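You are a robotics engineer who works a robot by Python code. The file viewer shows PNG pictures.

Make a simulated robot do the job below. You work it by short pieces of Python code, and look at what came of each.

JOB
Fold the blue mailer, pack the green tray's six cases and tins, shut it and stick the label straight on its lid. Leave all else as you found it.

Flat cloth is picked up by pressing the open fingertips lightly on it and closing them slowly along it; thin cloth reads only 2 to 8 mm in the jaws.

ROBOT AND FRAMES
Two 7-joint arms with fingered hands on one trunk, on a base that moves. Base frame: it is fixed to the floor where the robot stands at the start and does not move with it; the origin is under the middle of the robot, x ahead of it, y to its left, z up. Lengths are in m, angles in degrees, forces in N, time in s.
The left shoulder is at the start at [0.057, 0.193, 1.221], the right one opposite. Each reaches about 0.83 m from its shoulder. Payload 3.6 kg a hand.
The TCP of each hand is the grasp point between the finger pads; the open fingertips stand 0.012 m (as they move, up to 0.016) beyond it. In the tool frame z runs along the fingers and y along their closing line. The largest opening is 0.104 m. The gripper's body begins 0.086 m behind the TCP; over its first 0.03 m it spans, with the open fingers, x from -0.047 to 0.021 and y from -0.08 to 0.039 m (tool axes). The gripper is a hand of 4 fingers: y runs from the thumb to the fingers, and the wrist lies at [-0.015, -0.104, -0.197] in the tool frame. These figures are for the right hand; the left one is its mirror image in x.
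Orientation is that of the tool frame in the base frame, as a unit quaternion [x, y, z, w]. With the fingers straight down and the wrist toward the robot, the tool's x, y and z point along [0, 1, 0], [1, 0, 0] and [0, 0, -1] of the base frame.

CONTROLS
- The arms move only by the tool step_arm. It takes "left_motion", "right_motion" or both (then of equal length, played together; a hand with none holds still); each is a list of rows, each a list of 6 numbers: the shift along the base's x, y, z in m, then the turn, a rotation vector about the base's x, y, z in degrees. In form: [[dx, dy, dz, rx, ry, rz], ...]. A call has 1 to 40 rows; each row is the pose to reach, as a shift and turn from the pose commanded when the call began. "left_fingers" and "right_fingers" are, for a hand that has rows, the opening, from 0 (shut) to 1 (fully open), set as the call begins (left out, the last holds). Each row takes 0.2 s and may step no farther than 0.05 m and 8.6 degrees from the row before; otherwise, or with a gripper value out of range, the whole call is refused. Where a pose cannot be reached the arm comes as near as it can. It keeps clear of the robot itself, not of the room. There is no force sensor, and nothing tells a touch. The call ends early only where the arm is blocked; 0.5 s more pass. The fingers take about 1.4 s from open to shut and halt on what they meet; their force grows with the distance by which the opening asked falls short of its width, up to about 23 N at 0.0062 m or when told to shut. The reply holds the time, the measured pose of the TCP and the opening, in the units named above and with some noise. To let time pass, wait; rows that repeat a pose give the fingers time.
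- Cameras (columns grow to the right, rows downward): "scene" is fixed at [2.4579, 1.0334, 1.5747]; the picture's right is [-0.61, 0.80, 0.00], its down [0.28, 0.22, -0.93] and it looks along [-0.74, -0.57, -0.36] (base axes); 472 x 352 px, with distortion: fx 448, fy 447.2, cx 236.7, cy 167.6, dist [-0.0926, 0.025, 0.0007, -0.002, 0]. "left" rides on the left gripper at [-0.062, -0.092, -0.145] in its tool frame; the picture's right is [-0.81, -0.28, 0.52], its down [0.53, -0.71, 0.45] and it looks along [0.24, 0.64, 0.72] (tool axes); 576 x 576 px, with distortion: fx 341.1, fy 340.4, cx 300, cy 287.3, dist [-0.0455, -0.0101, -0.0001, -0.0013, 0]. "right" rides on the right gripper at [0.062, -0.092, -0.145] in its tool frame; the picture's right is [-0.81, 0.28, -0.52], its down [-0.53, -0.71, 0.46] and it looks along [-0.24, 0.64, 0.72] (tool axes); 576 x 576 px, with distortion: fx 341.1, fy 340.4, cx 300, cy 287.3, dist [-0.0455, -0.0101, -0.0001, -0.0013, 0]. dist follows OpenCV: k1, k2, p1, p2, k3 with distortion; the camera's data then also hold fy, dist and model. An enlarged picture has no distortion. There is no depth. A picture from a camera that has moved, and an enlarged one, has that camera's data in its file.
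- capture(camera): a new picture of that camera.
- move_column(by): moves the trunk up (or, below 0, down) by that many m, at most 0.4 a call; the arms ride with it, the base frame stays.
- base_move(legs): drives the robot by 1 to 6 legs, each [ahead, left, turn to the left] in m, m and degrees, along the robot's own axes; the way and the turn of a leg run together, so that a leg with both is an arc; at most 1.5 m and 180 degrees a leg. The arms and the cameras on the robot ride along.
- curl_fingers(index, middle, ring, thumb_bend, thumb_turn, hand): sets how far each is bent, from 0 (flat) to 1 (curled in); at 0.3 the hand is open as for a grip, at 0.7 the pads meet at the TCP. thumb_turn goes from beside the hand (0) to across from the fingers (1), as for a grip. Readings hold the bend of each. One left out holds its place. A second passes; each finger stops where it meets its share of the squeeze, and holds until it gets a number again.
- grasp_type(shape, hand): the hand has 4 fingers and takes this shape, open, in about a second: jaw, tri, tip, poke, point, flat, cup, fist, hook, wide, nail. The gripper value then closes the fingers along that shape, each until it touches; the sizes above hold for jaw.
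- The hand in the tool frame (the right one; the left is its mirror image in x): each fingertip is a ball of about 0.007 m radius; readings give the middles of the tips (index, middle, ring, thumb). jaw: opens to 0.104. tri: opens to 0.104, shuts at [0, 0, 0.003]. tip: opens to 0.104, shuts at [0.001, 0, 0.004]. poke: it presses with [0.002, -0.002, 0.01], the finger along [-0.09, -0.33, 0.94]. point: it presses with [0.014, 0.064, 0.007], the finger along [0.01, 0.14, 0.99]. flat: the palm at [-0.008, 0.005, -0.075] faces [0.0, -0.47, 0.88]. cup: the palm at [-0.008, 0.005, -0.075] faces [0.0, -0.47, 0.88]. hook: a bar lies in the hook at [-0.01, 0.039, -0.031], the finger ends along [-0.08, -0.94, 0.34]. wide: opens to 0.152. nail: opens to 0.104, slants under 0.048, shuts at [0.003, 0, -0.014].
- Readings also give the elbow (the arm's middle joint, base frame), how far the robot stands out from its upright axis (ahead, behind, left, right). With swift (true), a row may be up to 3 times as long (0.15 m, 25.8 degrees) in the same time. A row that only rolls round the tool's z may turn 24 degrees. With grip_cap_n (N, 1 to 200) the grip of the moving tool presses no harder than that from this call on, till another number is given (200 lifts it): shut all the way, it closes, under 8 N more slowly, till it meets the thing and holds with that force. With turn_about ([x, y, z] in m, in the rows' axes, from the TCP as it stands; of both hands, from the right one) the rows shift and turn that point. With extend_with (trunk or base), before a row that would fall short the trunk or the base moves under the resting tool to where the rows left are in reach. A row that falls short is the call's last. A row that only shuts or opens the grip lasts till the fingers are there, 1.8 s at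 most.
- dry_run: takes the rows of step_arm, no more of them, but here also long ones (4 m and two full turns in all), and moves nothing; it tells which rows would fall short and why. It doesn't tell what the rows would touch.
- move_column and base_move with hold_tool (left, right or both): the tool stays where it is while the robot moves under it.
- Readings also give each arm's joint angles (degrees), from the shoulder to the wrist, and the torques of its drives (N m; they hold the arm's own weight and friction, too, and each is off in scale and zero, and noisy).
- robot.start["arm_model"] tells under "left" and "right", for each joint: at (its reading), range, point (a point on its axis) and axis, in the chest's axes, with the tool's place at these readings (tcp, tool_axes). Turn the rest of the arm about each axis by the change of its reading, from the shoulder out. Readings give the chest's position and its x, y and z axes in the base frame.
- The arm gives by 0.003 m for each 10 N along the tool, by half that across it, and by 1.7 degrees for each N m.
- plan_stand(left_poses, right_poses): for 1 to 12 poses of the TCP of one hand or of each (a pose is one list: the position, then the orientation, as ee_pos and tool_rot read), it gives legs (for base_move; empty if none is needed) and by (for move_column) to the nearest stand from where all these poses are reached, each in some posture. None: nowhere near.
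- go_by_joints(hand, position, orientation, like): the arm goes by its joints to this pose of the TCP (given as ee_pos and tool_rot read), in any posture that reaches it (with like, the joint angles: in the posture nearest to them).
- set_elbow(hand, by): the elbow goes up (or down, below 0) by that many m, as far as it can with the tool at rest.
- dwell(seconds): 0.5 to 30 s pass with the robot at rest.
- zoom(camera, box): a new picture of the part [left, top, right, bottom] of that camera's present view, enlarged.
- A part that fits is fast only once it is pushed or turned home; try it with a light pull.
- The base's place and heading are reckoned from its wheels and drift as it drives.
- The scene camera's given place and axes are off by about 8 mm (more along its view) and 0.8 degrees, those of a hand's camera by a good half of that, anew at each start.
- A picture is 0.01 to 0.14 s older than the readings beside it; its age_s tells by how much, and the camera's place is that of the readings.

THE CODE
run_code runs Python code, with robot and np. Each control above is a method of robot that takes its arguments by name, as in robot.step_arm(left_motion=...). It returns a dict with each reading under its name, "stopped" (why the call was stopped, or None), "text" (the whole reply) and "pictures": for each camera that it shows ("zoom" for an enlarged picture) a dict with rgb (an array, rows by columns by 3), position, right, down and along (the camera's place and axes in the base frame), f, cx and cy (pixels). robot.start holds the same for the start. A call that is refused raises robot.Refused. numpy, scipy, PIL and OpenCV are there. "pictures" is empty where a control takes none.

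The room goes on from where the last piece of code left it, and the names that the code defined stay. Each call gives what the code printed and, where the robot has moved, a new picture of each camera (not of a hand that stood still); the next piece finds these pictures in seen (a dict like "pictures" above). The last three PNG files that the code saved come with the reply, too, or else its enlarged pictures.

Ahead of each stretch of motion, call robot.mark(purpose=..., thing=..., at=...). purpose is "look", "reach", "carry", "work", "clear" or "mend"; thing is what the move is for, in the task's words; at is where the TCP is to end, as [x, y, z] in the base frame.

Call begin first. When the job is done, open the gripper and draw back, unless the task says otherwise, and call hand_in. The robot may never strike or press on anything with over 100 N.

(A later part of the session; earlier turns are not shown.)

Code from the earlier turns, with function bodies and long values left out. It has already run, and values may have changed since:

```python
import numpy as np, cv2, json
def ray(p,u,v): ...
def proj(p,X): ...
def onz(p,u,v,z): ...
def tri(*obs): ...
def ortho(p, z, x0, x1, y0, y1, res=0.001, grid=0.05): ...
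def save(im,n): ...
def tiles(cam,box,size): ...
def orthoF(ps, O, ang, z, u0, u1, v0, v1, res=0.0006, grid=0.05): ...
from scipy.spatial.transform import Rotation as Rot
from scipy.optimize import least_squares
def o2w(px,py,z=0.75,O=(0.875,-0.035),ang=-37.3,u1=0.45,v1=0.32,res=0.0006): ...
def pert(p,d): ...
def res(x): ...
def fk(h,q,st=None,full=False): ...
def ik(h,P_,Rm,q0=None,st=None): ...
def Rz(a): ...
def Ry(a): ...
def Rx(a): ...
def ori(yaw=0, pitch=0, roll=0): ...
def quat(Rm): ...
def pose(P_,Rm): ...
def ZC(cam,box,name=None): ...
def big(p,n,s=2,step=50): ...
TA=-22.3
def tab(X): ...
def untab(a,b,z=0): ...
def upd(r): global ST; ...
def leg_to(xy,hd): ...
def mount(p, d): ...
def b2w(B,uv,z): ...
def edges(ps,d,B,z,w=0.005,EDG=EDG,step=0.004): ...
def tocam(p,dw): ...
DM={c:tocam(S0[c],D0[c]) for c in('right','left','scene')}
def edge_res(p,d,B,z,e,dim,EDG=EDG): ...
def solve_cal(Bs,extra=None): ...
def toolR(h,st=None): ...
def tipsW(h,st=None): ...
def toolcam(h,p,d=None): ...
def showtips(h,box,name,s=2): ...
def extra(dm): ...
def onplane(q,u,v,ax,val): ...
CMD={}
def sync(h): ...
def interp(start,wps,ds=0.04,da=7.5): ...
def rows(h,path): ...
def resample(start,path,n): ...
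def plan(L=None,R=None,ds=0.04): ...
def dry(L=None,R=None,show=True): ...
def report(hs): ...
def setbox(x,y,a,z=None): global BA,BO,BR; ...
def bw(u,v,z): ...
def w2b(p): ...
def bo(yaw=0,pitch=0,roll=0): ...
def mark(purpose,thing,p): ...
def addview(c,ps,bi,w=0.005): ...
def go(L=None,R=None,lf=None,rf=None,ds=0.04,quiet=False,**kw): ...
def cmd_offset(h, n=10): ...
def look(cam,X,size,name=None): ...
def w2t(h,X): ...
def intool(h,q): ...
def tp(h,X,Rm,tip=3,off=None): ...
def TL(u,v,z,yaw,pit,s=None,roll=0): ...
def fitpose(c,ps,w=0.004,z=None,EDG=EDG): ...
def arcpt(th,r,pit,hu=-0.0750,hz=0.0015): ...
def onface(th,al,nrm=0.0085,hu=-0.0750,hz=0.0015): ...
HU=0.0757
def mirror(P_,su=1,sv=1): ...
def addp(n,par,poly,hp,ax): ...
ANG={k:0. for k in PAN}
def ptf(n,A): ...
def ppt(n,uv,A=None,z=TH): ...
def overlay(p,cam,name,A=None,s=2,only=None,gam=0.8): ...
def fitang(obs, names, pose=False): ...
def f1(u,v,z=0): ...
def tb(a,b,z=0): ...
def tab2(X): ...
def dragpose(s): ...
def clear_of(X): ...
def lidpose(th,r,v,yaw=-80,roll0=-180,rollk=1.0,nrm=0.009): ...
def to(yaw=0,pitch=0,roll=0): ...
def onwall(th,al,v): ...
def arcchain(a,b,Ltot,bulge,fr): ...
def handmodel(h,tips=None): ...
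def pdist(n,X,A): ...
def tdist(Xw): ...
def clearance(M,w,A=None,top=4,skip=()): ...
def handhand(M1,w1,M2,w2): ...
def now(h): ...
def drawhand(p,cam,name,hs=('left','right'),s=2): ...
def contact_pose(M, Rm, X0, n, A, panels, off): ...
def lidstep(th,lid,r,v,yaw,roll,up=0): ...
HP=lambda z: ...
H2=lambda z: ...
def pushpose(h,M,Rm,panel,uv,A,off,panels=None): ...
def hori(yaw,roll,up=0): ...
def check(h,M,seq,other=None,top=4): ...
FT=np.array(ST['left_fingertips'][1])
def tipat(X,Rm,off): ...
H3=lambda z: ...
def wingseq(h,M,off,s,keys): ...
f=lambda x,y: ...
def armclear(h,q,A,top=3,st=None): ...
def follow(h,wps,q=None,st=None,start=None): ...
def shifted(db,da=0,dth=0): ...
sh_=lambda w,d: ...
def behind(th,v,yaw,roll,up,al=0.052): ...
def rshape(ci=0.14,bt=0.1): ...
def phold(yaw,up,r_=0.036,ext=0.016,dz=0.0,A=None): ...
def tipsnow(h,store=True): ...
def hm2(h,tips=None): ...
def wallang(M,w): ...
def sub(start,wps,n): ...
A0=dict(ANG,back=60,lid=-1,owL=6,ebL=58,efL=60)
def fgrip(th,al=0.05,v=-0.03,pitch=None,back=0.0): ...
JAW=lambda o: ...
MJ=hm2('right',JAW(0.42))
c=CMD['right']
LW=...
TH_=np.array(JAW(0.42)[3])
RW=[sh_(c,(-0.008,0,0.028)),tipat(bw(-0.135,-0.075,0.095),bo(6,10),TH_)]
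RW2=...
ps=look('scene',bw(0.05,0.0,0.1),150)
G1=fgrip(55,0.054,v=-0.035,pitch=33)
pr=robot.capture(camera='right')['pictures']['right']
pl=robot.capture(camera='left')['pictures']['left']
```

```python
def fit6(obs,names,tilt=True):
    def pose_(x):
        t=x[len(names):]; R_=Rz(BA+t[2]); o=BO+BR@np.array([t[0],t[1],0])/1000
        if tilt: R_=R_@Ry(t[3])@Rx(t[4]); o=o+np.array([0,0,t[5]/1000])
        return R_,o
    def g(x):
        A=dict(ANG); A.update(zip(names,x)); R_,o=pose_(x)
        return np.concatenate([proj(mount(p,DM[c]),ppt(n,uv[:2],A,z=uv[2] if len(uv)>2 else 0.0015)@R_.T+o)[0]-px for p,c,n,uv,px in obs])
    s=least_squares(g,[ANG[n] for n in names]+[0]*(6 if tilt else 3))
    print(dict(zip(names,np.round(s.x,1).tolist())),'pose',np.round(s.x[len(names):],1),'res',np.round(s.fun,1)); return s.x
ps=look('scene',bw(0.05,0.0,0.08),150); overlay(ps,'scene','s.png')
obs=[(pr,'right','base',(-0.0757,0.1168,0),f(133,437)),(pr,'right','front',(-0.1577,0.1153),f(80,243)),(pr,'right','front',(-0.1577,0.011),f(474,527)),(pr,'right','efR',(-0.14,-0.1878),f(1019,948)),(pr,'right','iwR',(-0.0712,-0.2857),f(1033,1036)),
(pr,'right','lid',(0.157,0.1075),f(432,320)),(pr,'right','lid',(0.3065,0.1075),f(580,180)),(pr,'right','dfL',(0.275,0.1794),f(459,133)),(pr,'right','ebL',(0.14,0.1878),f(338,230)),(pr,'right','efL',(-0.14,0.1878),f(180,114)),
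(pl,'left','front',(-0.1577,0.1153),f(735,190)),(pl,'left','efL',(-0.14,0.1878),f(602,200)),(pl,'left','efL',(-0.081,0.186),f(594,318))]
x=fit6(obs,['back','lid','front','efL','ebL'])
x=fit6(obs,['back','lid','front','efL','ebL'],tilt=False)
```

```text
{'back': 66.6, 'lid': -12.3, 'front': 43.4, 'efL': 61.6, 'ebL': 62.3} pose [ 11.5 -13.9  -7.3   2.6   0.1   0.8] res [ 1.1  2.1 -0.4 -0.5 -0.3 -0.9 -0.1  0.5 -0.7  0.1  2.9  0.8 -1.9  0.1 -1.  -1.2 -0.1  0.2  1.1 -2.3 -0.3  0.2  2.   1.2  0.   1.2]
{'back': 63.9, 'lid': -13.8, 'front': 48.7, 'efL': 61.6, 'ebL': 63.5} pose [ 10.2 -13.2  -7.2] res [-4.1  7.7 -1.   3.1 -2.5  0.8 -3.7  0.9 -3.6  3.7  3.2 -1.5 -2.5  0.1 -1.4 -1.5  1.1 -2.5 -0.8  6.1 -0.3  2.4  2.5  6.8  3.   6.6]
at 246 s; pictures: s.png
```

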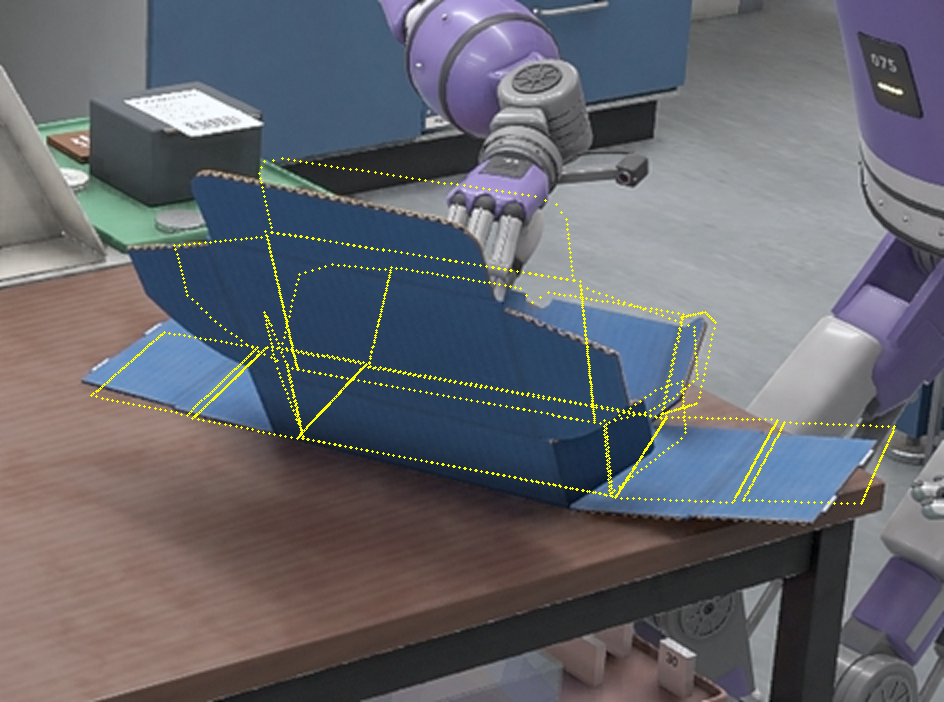

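```python
setbox(*bw(0.0115,-0.0139,0)[:2],BA-7.3); ANG.update(back=63,lid=-11,front=46,efL=61.6,ebL=62)
tp=w2b(tipsW('right')); P_=(tp[3]+(tp[0]+tp[1])/2)/2; print(np.round(P_,4),tab2(BO),BA-TA)
foot=np.array([-HU,0.0015+0.0045]); AL=np.hypot(*(P_[[0,2]]-foot)); print('al',AL,'angle',np.degrees(np.arctan2(P_[2]-foot[1],foot[0]-P_[0])))
PO=np.array([0,0,0.003]); VG=P_[1]
def fhold(th,pitch,dz=0,yaw=7,du=0): return tipat(onwall(th,AL,VG)+BR@np.array([du,0,dz]),bo(yaw,pitch),PO)
print(np.round(np.degrees(Rot.from_matrix(BR.T@CMD['right'][1]@ori(0,33).T).as_rotvec()),1))
RW=[fhold(52,18),fhold(62,2,dz=-0.001)]
t=dry(R=RW)
if t.startswith('every'):
    mark('work','blue mailer front wall',RW[-1][0])
    r=go(R=sub(CMD['right'],RW,4))
    pr=robot.capture(camera='right')['pictures']['right']; pl=robot.capture(camera='left')['pictures']['left']
    overlay(pr,'right','r.png',A=dict(ANG,front=62)); overlay(pl,'left','l.png',A=dict(ANG,front=62))
```

```text
[-0.1135 -0.0355  0.0439] [0.2181 0.4224 0.    ] 29.134023762465
al 0.053576129558757235 angle 45.09669710434114
[-0.   0.   7.3]
every row is in reach
right t 248.6 box [-0.0995 -0.035   0.0515] err mm [1.5 0.6 0.7] deg [ 0.1 -0.4  0.3] open 0.0 bend [0.7, 0.7, 0.71, 0.7, 1.0]
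   q [91.7, 44.2, -87.0, 130.8, 29.7, -66.4, 57.6] tau [11.42, 1.97, 5.05, 2.41, -0.05, 0.16, 0.06]
   tips [[0.0015, 0.0064, 0.0038], [-0.0108, 0.0058, 0.0037], [-0.0278, 0.0053, 0.0], [-0.0017, -0.0056, 0.0027]]
at 249 s; pictures: scene, right, r.png, l.png
```

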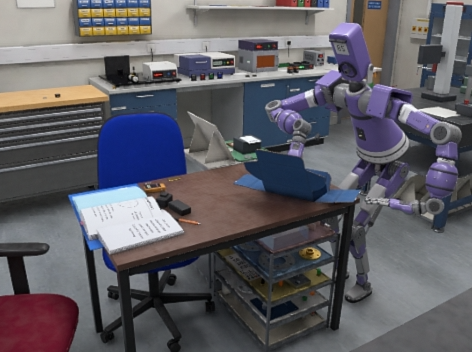

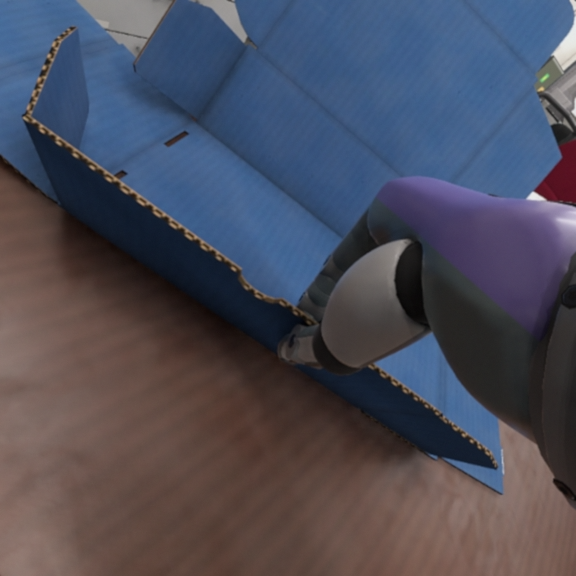

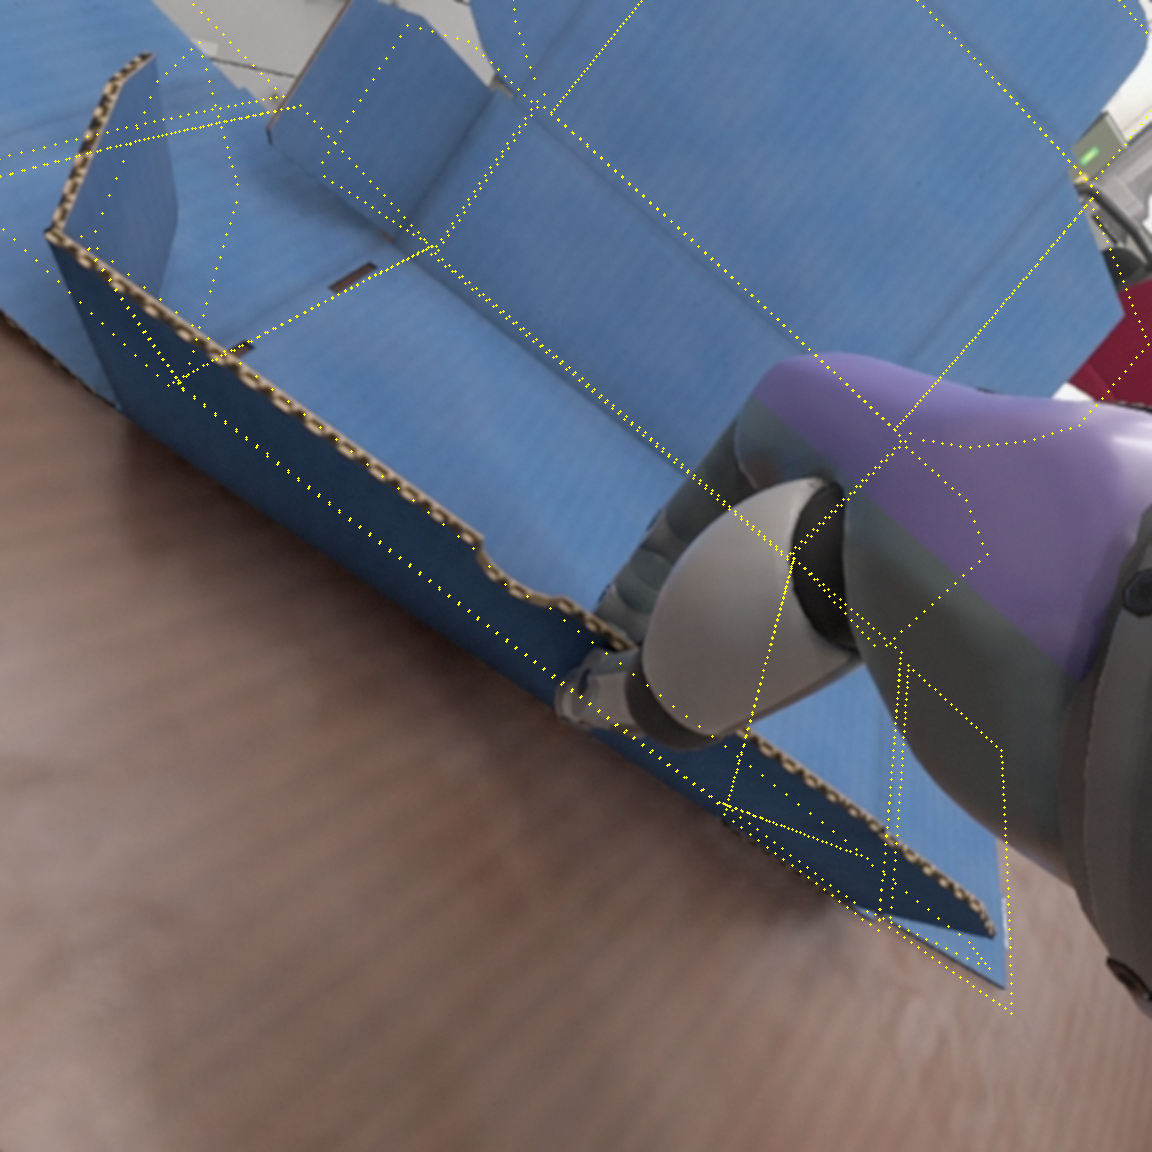

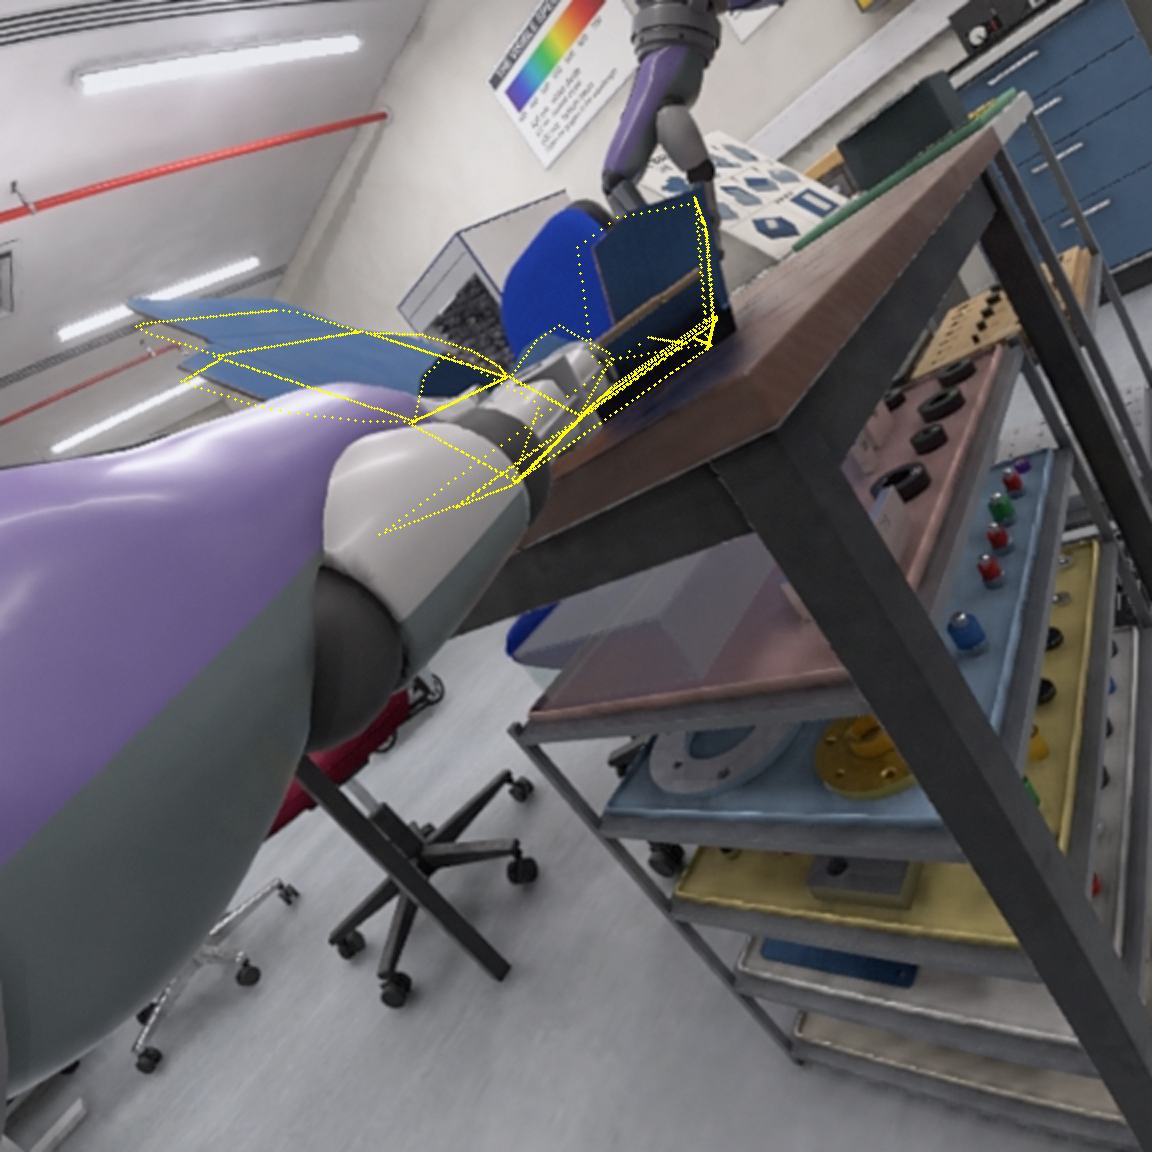

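```python
obs=[(pr,'right','base',(-0.0757,0.1168,0),f(122,410)),(pr,'right','front',(-0.1577,0.1153),f(52,234)),(pr,'right','front',(-0.1577,0.011),f(480,545)),(pr,'right','efR',(-0.14,-0.1878),f(993,936)),(pr,'right','iwR',(-0.0712,-0.2857),f(1005,989)),
(pr,'right','lid',(0.157,0.1075),f(512,93)),(pr,'right','lid',(0.3065,-0.1075),f(1075,182)),(pr,'right','base',(0.0406,0.112,0.003),f(352,277)),(pr,'right','ebL',(0.083,0.1878),f(269,128)),(pr,'right','efL',(-0.14,0.1878),f(150,56)),(pr,'right','dfR',(0.275,-0.1794),f(1122,312)),
(pl,'left','front',(-0.1577,0.1153),f(695,190)),(pl,'left','efL',(-0.14,0.1878),f(593,250)),(pl,'left','iwL',(-0.0712,0.2857),f(697,270))]
x=fit6(obs,['back','lid','front','efL','ebL','owL'])
x=fit6(obs,['back','lid','front','efL','ebL','owL'],tilt=False)
```

```text
{'back': 57.5, 'lid': -6.4, 'front': 72.3, 'efL': 59.7, 'ebL': 55.5, 'owL': 12.8} pose [-10.1   6.6   3.4  -1.3   0.2   0.3] res [ 2.9  2.1  1.2 -1.  -1.1 -2.  -0.9  0.8 -2.5  2.6  1.9  2.4 -2.8 -8.1  3.  -0.9 -1.   1.2  0.4 -1.2 -0.6  3.   3.1 -2.4  0.3 -0.7  1.3 -0.8]
{'back': 57.5, 'lid': -3.1, 'front': 70.4, 'efL': 60.3, 'ebL': 54.4, 'owL': 12.6} pose [-9.9  6.5  3.5] res [ 3.2  1.2 -0.1 -2.  -0.4 -2.5  1.8  0.7 -0.2  1.8  0.7  5.5 -2.6 -8.4  2.5  0.6 -1.6  2.1  1.  -3.1 -0.8  3.2  3.2 -3.5 -0.1 -2.1  0.6 -0.4]
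at 249 s; pictures: none, as the robot has not moved
```

```python
setbox(*bw(-0.0099,0.0065,0)[:2],BA+3.5); ANG.update(back=57.5,lid=-4,front=71,efL=60,ebL=55,owL=12.7,stL=0,iwL=0)
tp=w2b(tipsW('right')); P_=(tp[3]+(tp[0]+tp[1])/2)/2; print(np.round(P_,4),tab2(BO),BA-TA,np.round(w2b(CMD['right'][0]+CMD['right'][1]@PO),4))
VG=P_[1]; AL=0.052
def rotfoot(w,dth,dz=0.0):
    # turn a hand pose with the front wall about its foot by dth (more upright if >0)
    Rr=BR@Ry(dth)@BR.T; o=bw(-HU,0,0.0015); return (o+Rr@(w[0]-o)+np.array([0,0,dz]),Rr@w[1])
RG71=CMD['right']; RG65=rotfoot(RG71,-6,-0.001); print(np.round(w2b(RG65[0]+RG65[1]@PO),4))
ML=handmodel('left'); ANG['front']=65
keys=[(13,0,0.15,0.02,90,2),(24,5,0.125,0.015,90,0),(38,7,0.095,0.01,90,-2),(54,4,0.072,0.0,90,-4),(72,3,0.06,0,90,-5),(88,3,0.058,0,90,-5)]
seq=wingseq('left',ML,FT,1,keys)
pre=[(tipat(bw(0.022,0.305,0.016),hori(-90,0,3),FT),ANG)]
check('left',ML,pre+seq,other=(hm2('right'),RG65))
t=dry(L=[w for w,_ in pre+seq]); t2=dry(R=[RG65,rotfoot(RG71,9),rotfoot(RG71,18)])
```

```text
[-0.0913 -0.0391  0.0483] [0.2063 0.4233 0.    ] 32.634023762465 [-0.0933 -0.0364  0.0478]
[-0.0981 -0.0364  0.0447]
[ 47  85 -84  79  20  64  24] 0.0 [0.021 0.306 0.015] [(24.9, 'iwL', 'middleT'), (41.9, 'table', 'indexT'), (93.7, 'stL', 'middleT'), (99.7, 'owL', 'middleT')] (338, 'middleT', 'index4')
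[ 49  87 -82  88  19  55  26] 0.0 [0.019 0.268 0.023] [(0.2, 'iwL', 'ring7'), (18.0, 'table', 'indexT'), (55.9, 'stL', 'middleT'), (62.1, 'owL', 'middleT')] (300, 'middleT', 'index4')
[ 51  92 -80 100  17  45  30] 0.0 [0.014 0.234 0.051] [(0.1, 'iwL', 'middleT'), (30.4, 'stL', 'middleT'), (36.8, 'owL', 'middleT'), (42.4, 'table', 'indexT')] (263, 'middleT', 'index4')
[ 53  92 -77 107  14  36  34] 0.0 [0.009 0.198 0.056] [(0.1, 'iwL', 'middleT'), (2.7, 'stL', 'middleT'), (8.2, 'owL', 'middleT'), (41.3, 'ebL', 'middleT')] (227, 'middleT', 'index4')
[ 54  91 -76 113  10  27  37] 0.0 [-0.001  0.167  0.055] [(0.1, 'owL', 'middleT'), (3.7, 'stL', 'middle7'), (5.6, 'iwL', 'middle7'), (22.1, 'ebL', 'ringT')] (195, 'middleT', 'index4')
[ 56  89 -75 115   5  22  44] 0.0 [-0.001  0.145  0.056] [(0.1, 'owL', 'middleT'), (10.1, 'ebL', 'ringT'), (10.6, 'efL', 'indexT'), (12.1, 'stL', 'middle7')] (174, 'middleT', 'index4')
[ 58  87 -75 116   1  19  49] 0.0 [-0.001  0.129  0.059] [(0.1, 'owL', 'middleT'), (13.1, 'ebL', 'ringT'), (14.2, 'efL', 'indexT'), (16.9, 'stL', 'middle7')] (158, 'middleT', 'index4')
every row is in reach
every row is in reach
at 249 s; pictures: scene
```

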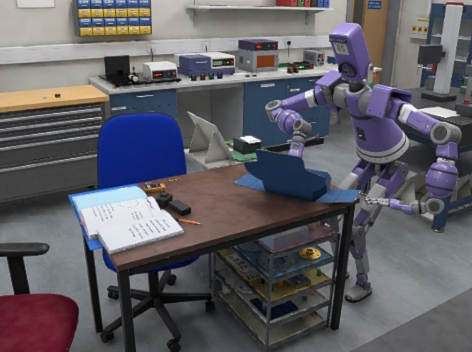

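```python
mark('reach','blue mailer left side wall',seq[0][0][0])
r=go(L=sub(CMD['left'],[pre[0][0],seq[0][0]],2),R=sub(CMD['right'],[RG65],4),quiet=True)
mark('work','blue mailer left side wall',seq[4][0][0])
r=go(L=[w+(0.018,) for w,_ in seq[1:5]]); report(['right'])
ANG.update(owL=72,stL=2,iwL=2,efL=78,ebL=78)
pr=robot.capture(camera='right')['pictures']['right']; pl=robot.capture(camera='left')['pictures']['left']
overlay(pr,'right','r.png'); overlay(pl,'left','l.png')
```

```text
left t 252.1 box [-0.0091  0.2363 -0.0023] err mm [1.6 1.4 1. ] deg [-0.2  0.1  0.4] open 0.0391 bend [0.0, 0.02, 0.0, 0.7, 0.0]
   q [53.3, 88.9, -72.7, 114.8, 6.1, 21.9, 43.0] tau [4.36, 10.61, 5.26, 2.62, 0.27, 0.93, 0.09]
   tips [[-0.0113, 0.0948, -0.0227], [0.0091, 0.1038, -0.0155], [0.0331, 0.097, -0.0241], [-0.0402, 0.0571, -0.0466]]
right t 252.1 box [-0.0982 -0.0377  0.0492] err mm [ 0.4 -1.3  1.5] deg [-0.3 -0.6  0.3] open 0.0 bend [0.7, 0.7, 0.71, 0.7, 1.0]
   q [87.3, 47.3, -87.3, 133.9, 19.1, -63.5, 60.2] tau [9.45, 2.24, 3.96, 2.2, 0.04, -0.03, 0.03]
   tips [[0.0015, 0.0064, 0.0038], [-0.0103, 0.0058, 0.0032], [-0.0265, 0.0041, -0.0004], [-0.0017, -0.0056, 0.0027]]
at 252 s; pictures: scene, right, left, r.png, l.png
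```

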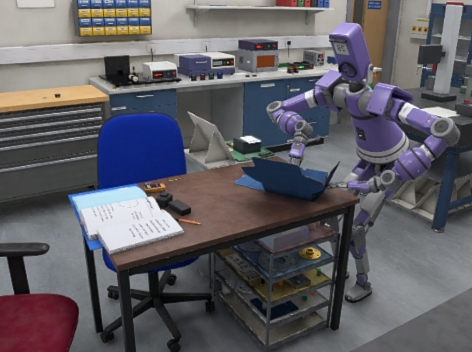

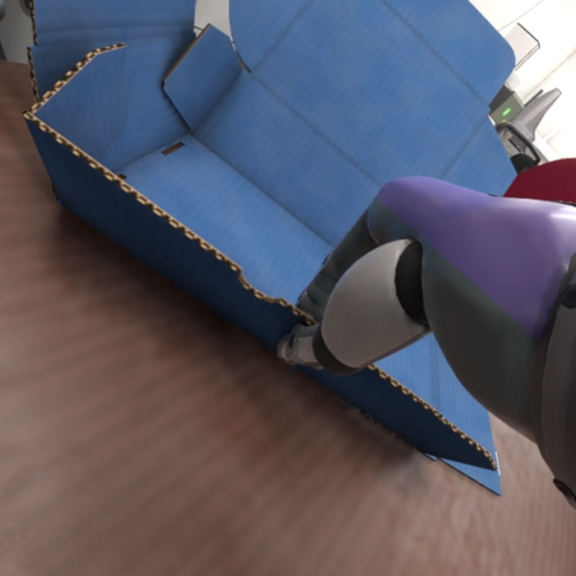

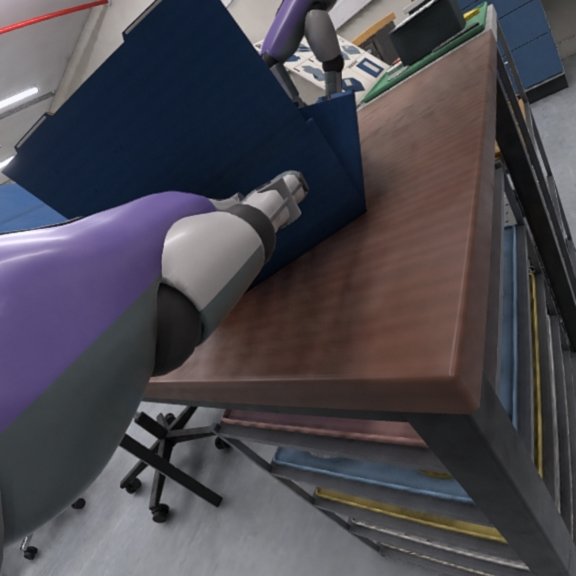

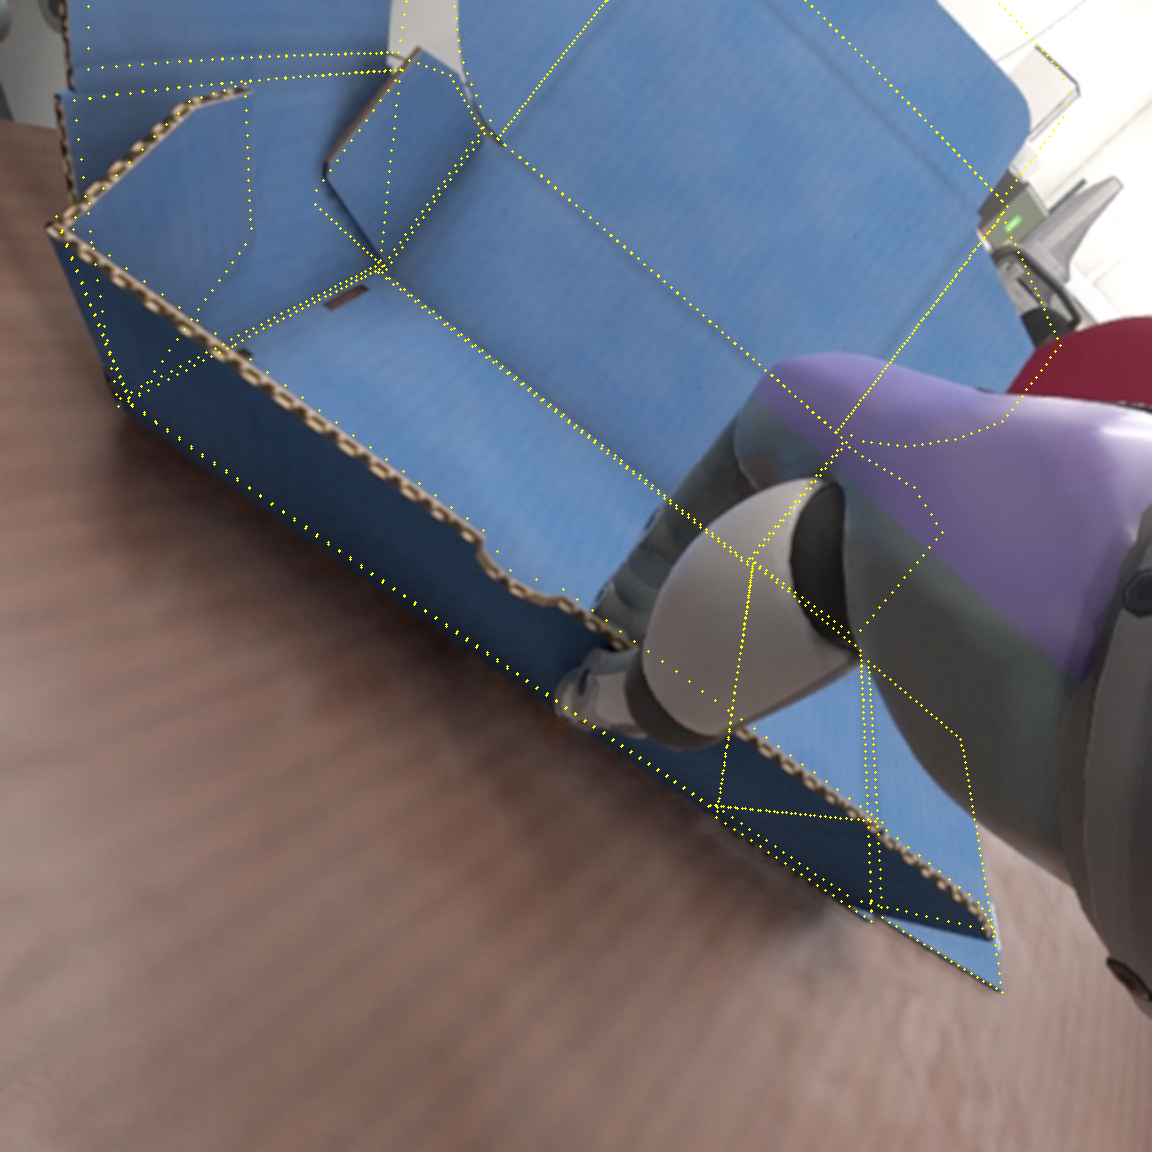

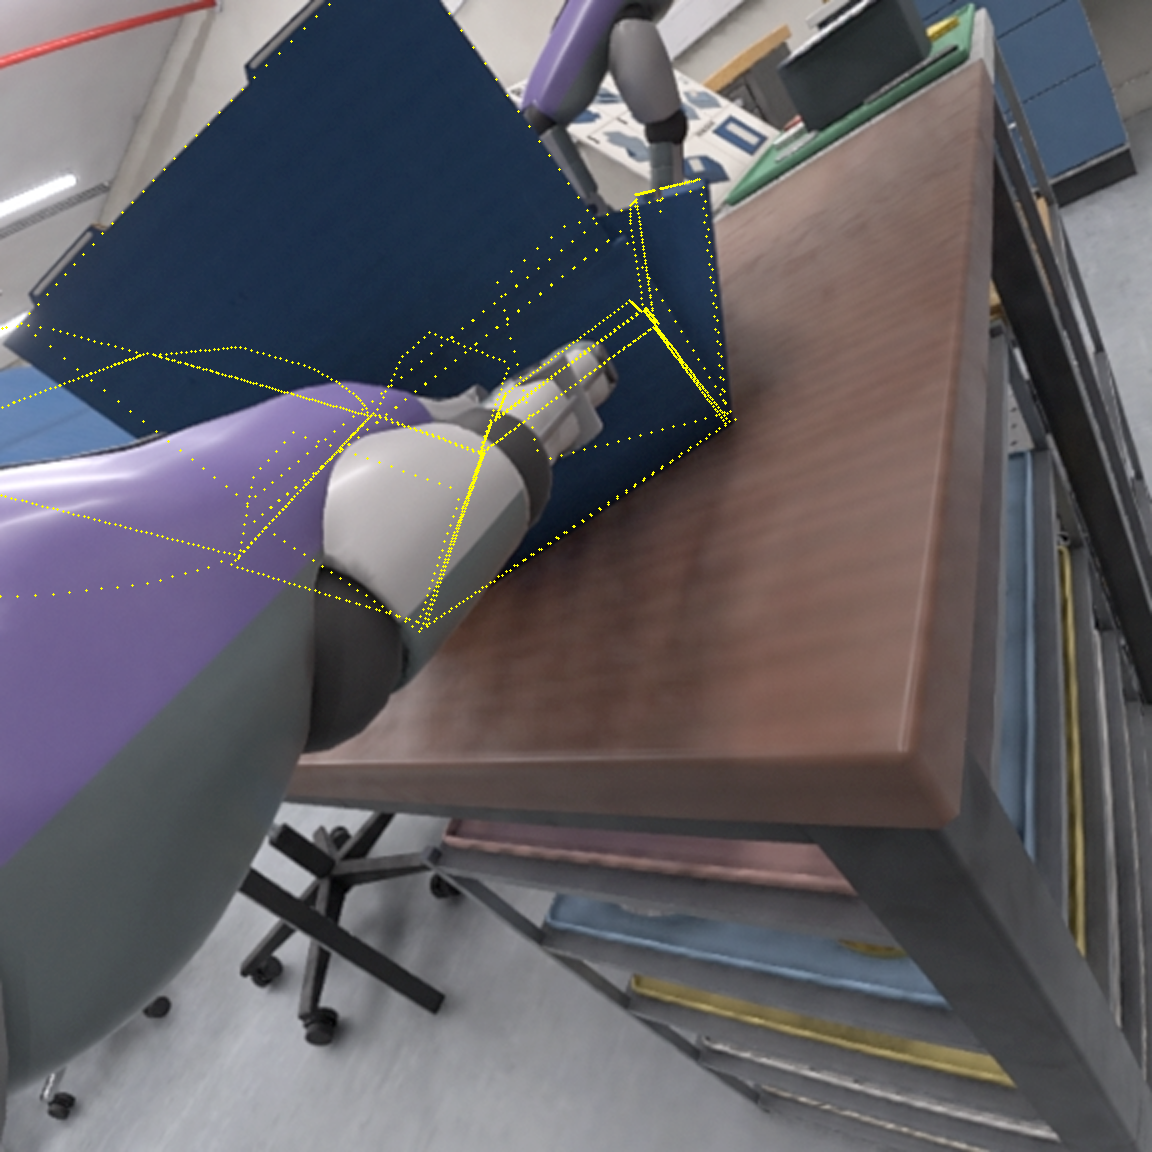

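```python
RG89=rotfoot(RG71,19,-0.001)
print(np.round(w2b(RG89[0]+RG89[1]@PO),4))
mark('work','blue mailer left side wall',seq[5][0][0])
r=go(L=sub(CMD['left'],[seq[5][0]],4),quiet=True)
mark('work','blue mailer front wall',RG89[0])
r=go(R=sub(CMD['right'],[rotfoot(RG71,3,-0.001),rotfoot(RG71,11,-0.001),RG89],2)); report(['left'])
ANG.update(owL=88,stL=2,iwL=2,efL=90,ebL=92,front=88,back=52)
pr=robot.capture(camera='right')['pictures']['right']; pl=robot.capture(camera='left')['pictures']['left']
overlay(pr,'right','r.png'); overlay(pl,'left','l.png')
```

```text
[-0.0773 -0.0364  0.05  ]
right t 255.2 box [-0.0766 -0.0378  0.0535] err mm [-0.2 -1.4  0.6] deg [-0.1 -0.6 -0.2] open 0.0 bend [0.7, 0.71, 0.71, 0.7, 1.0]
   q [100.6, 33.2, -86.0, 114.9, 56.4, -75.7, 48.1] tau [13.22, -0.48, 5.49, 2.39, 0.1, 0.09, 0.08]
   tips [[0.0015, 0.0064, 0.0038], [-0.0105, 0.0061, 0.0029], [-0.0265, 0.0041, -0.0004], [-0.0013, -0.006, 0.0026]]
left t 255.2 box [-0.0098  0.2179  0.001 ] err mm [ 0.9 -1.1  1.3] deg [-0.4  0.2  0.4] open 0.0391 bend [0.0, 0.0, 0.0, 0.7, 0.0]
   q [54.5, 86.9, -72.0, 115.8, 2.0, 18.9, 47.6] tau [3.68, 10.74, 5.3, 2.17, 0.27, 0.75, -0.02]
   tips [[-0.0113, 0.0948, -0.0227], [0.0111, 0.1067, -0.0209], [0.0331, 0.097, -0.0241], [-0.0402, 0.0571, -0.0466]]
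at 256 s; pictures: scene, right, left, r.png, l.png
```

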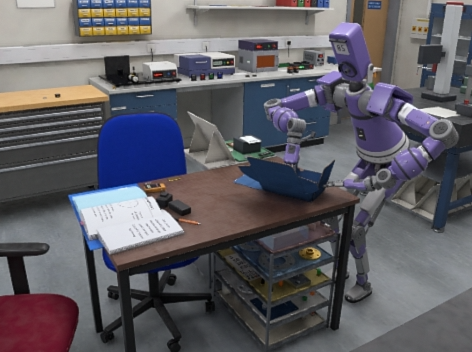

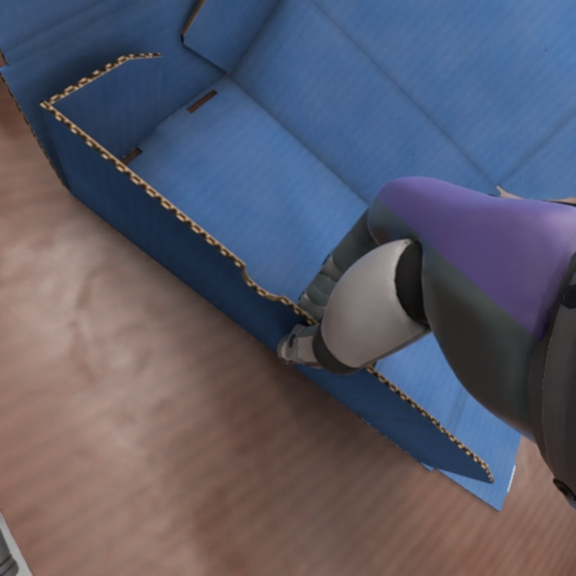

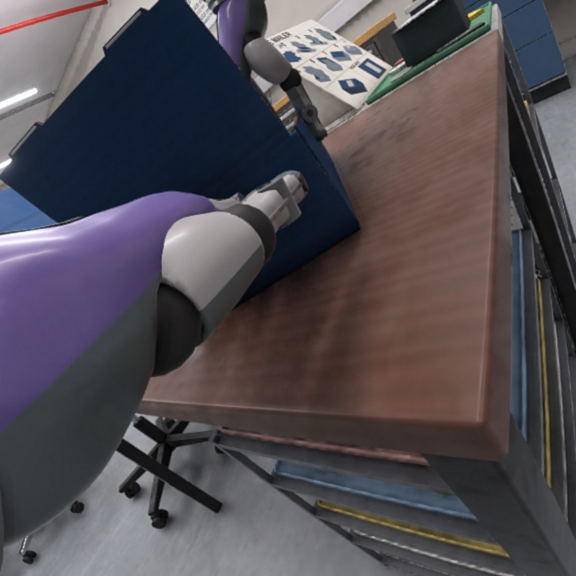

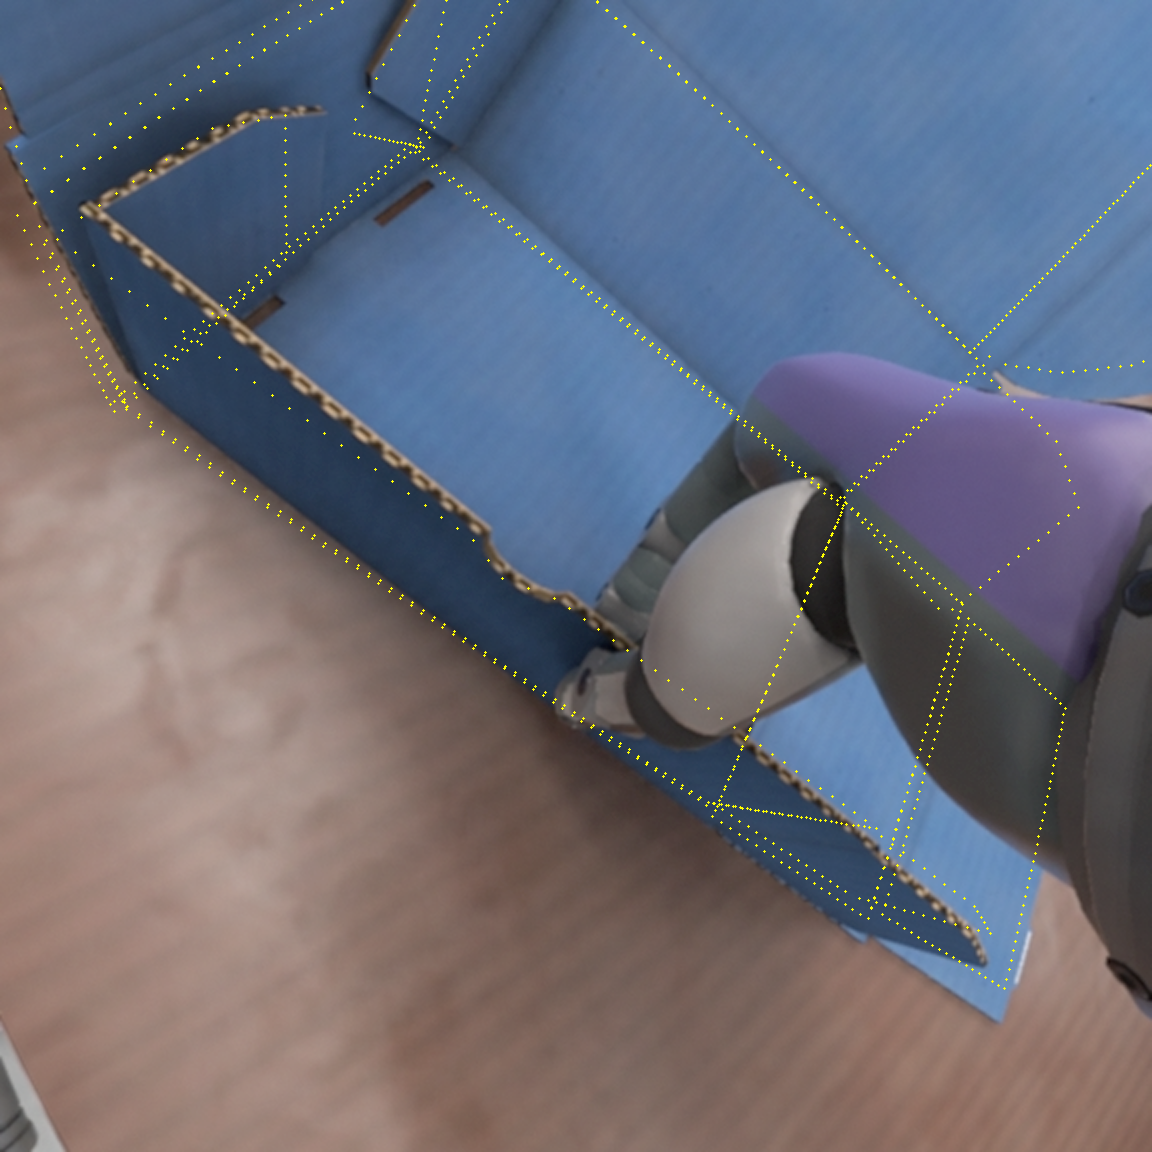

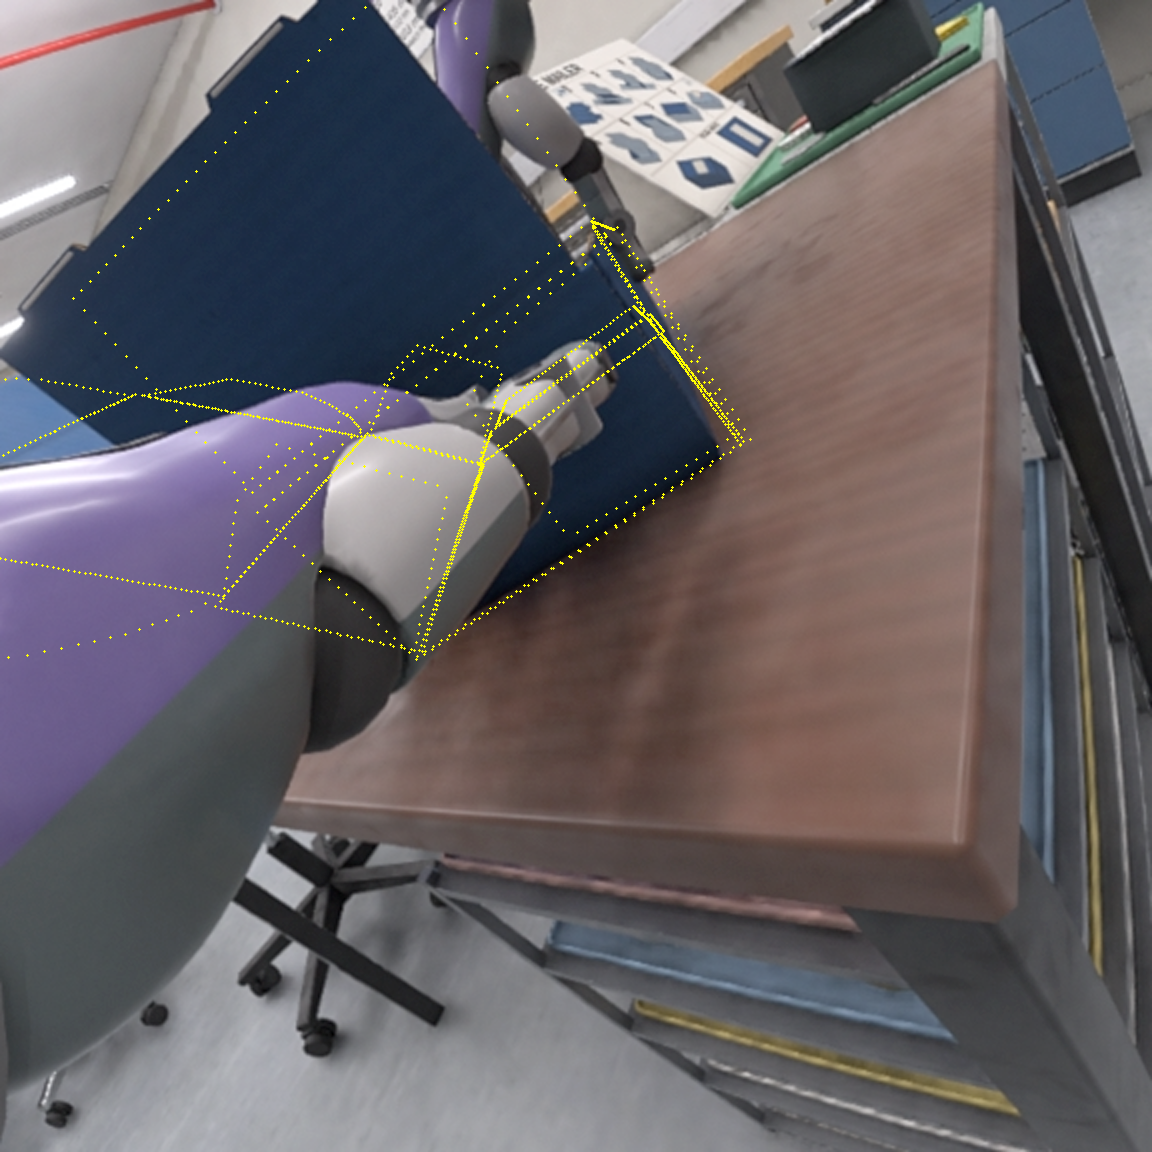

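```python
ps=look('scene',bw(0.05,0.0,0.08),150,'s.png')
obs=[(pr,'right','base',(-0.0757,0.1168,0),f(138,385)),(pr,'right','front',(-0.1577,0.1153),f(84,207)),(pr,'right','front',(-0.1577,0.011),f(487,530)),(pr,'right','efR',(-0.14,-0.1878),f(985,962)),(pr,'right','iwR',(-0.0712,-0.2857),f(1000,1022)),
(pr,'right','lid',(0.157,-0.1075),f(994,373)),(pr,'right','base',(0.0406,0.112,0.003),f(404,203)),(pr,'right','base',(0.0742,0.1138,0.003),f(455,147)),(pr,'right','ebL',(0.083,0.1878),f(368,77)),(pr,'right','efL',(-0.14,0.1878),f(324,109)),(pr,'right','owL',(-0.078,0.2005),f(8,146)),
(pl,'left','base',(-0.078,0.1198,0),f(720,457)),(pl,'left','iwL',(0.0712,0.2857,0),f(0,355)),(pl,'left','owL',(-0.078,0.2005,0),f(588,266))]
x=fit6(obs,['back','front','efL','ebL','owL'])
x=fit6(obs,['back','front','efL','ebL','owL'],tilt=False)
```

```text
{'back': 49.6, 'front': 88.0, 'efL': 90.4, 'ebL': 82.0, 'owL': 76.6} pose [ 4.2 -5.8 -3.4 -0.1 -0.2  0.6] res [ 7.1  0.9 -1.2 -2.1 -0.8  0.2  1.7 -0.1 -0.8 -1.4 -3.1  0.4  0.7 -0.8  0.2  5.3 -0.6  0.7  1.3 -1.5 -1.8 -2.6  2.8  2.6  0.7 -3.   1.3 -0.5]
{'back': 49.6, 'front': 87.9, 'efL': 90.3, 'ebL': 81.8, 'owL': 76.5} pose [ 4.2 -5.7 -3.4] res [ 7.1  0.9 -0.7 -1.6 -0.6  0.7  0.4 -0.6 -2.2 -2.  -4.1  1.   0.6 -0.7  0.   5.5 -0.8  0.9  1.2 -1.4 -1.5 -2.5  2.9  2.8  0.9 -2.4  1.2 -0.2]
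at 256 s; pictures: s.png
```

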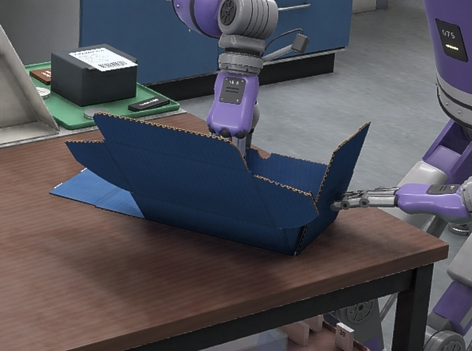

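```python
setbox(*bw(0.0042,-0.0057,0)[:2],BA-3.4); ANG.update(back=49.6,lid=-7,front=88,efL=90,ebL=82,owL=78,stL=0,iwL=0)
overlay(pr,'right','r.png'); overlay(pl,'left','l.png'); overlay(ps,'scene','s.png')
print(tab2(BO),BA-TA,np.round(w2b(tipsW('left')),4),clearance(handmodel('left'),now('left'),ANG,3))
print(np.round(ppt('ebL',[(0.14,0.1878),(0.152,0.163)],z=0.0015),4))
```

```text
[0.2129 0.4207 0.    ] 29.234023762465 [[-0.0331  0.1438  0.0595]
 [-0.0099  0.1337  0.0625]
 [ 0.0113  0.1453  0.0615]
 [-0.0648  0.1859  0.0666]] [(-6.2, 'owL', 'middleT'), (6.6, 'stL', 'middle7'), (9.9, 'efL', 'middleT')]
[[0.0627 0.1254 0.097 ]
 [0.0892 0.1219 0.0902]]
at 256 s; pictures: r.png, l.png, s.png
```

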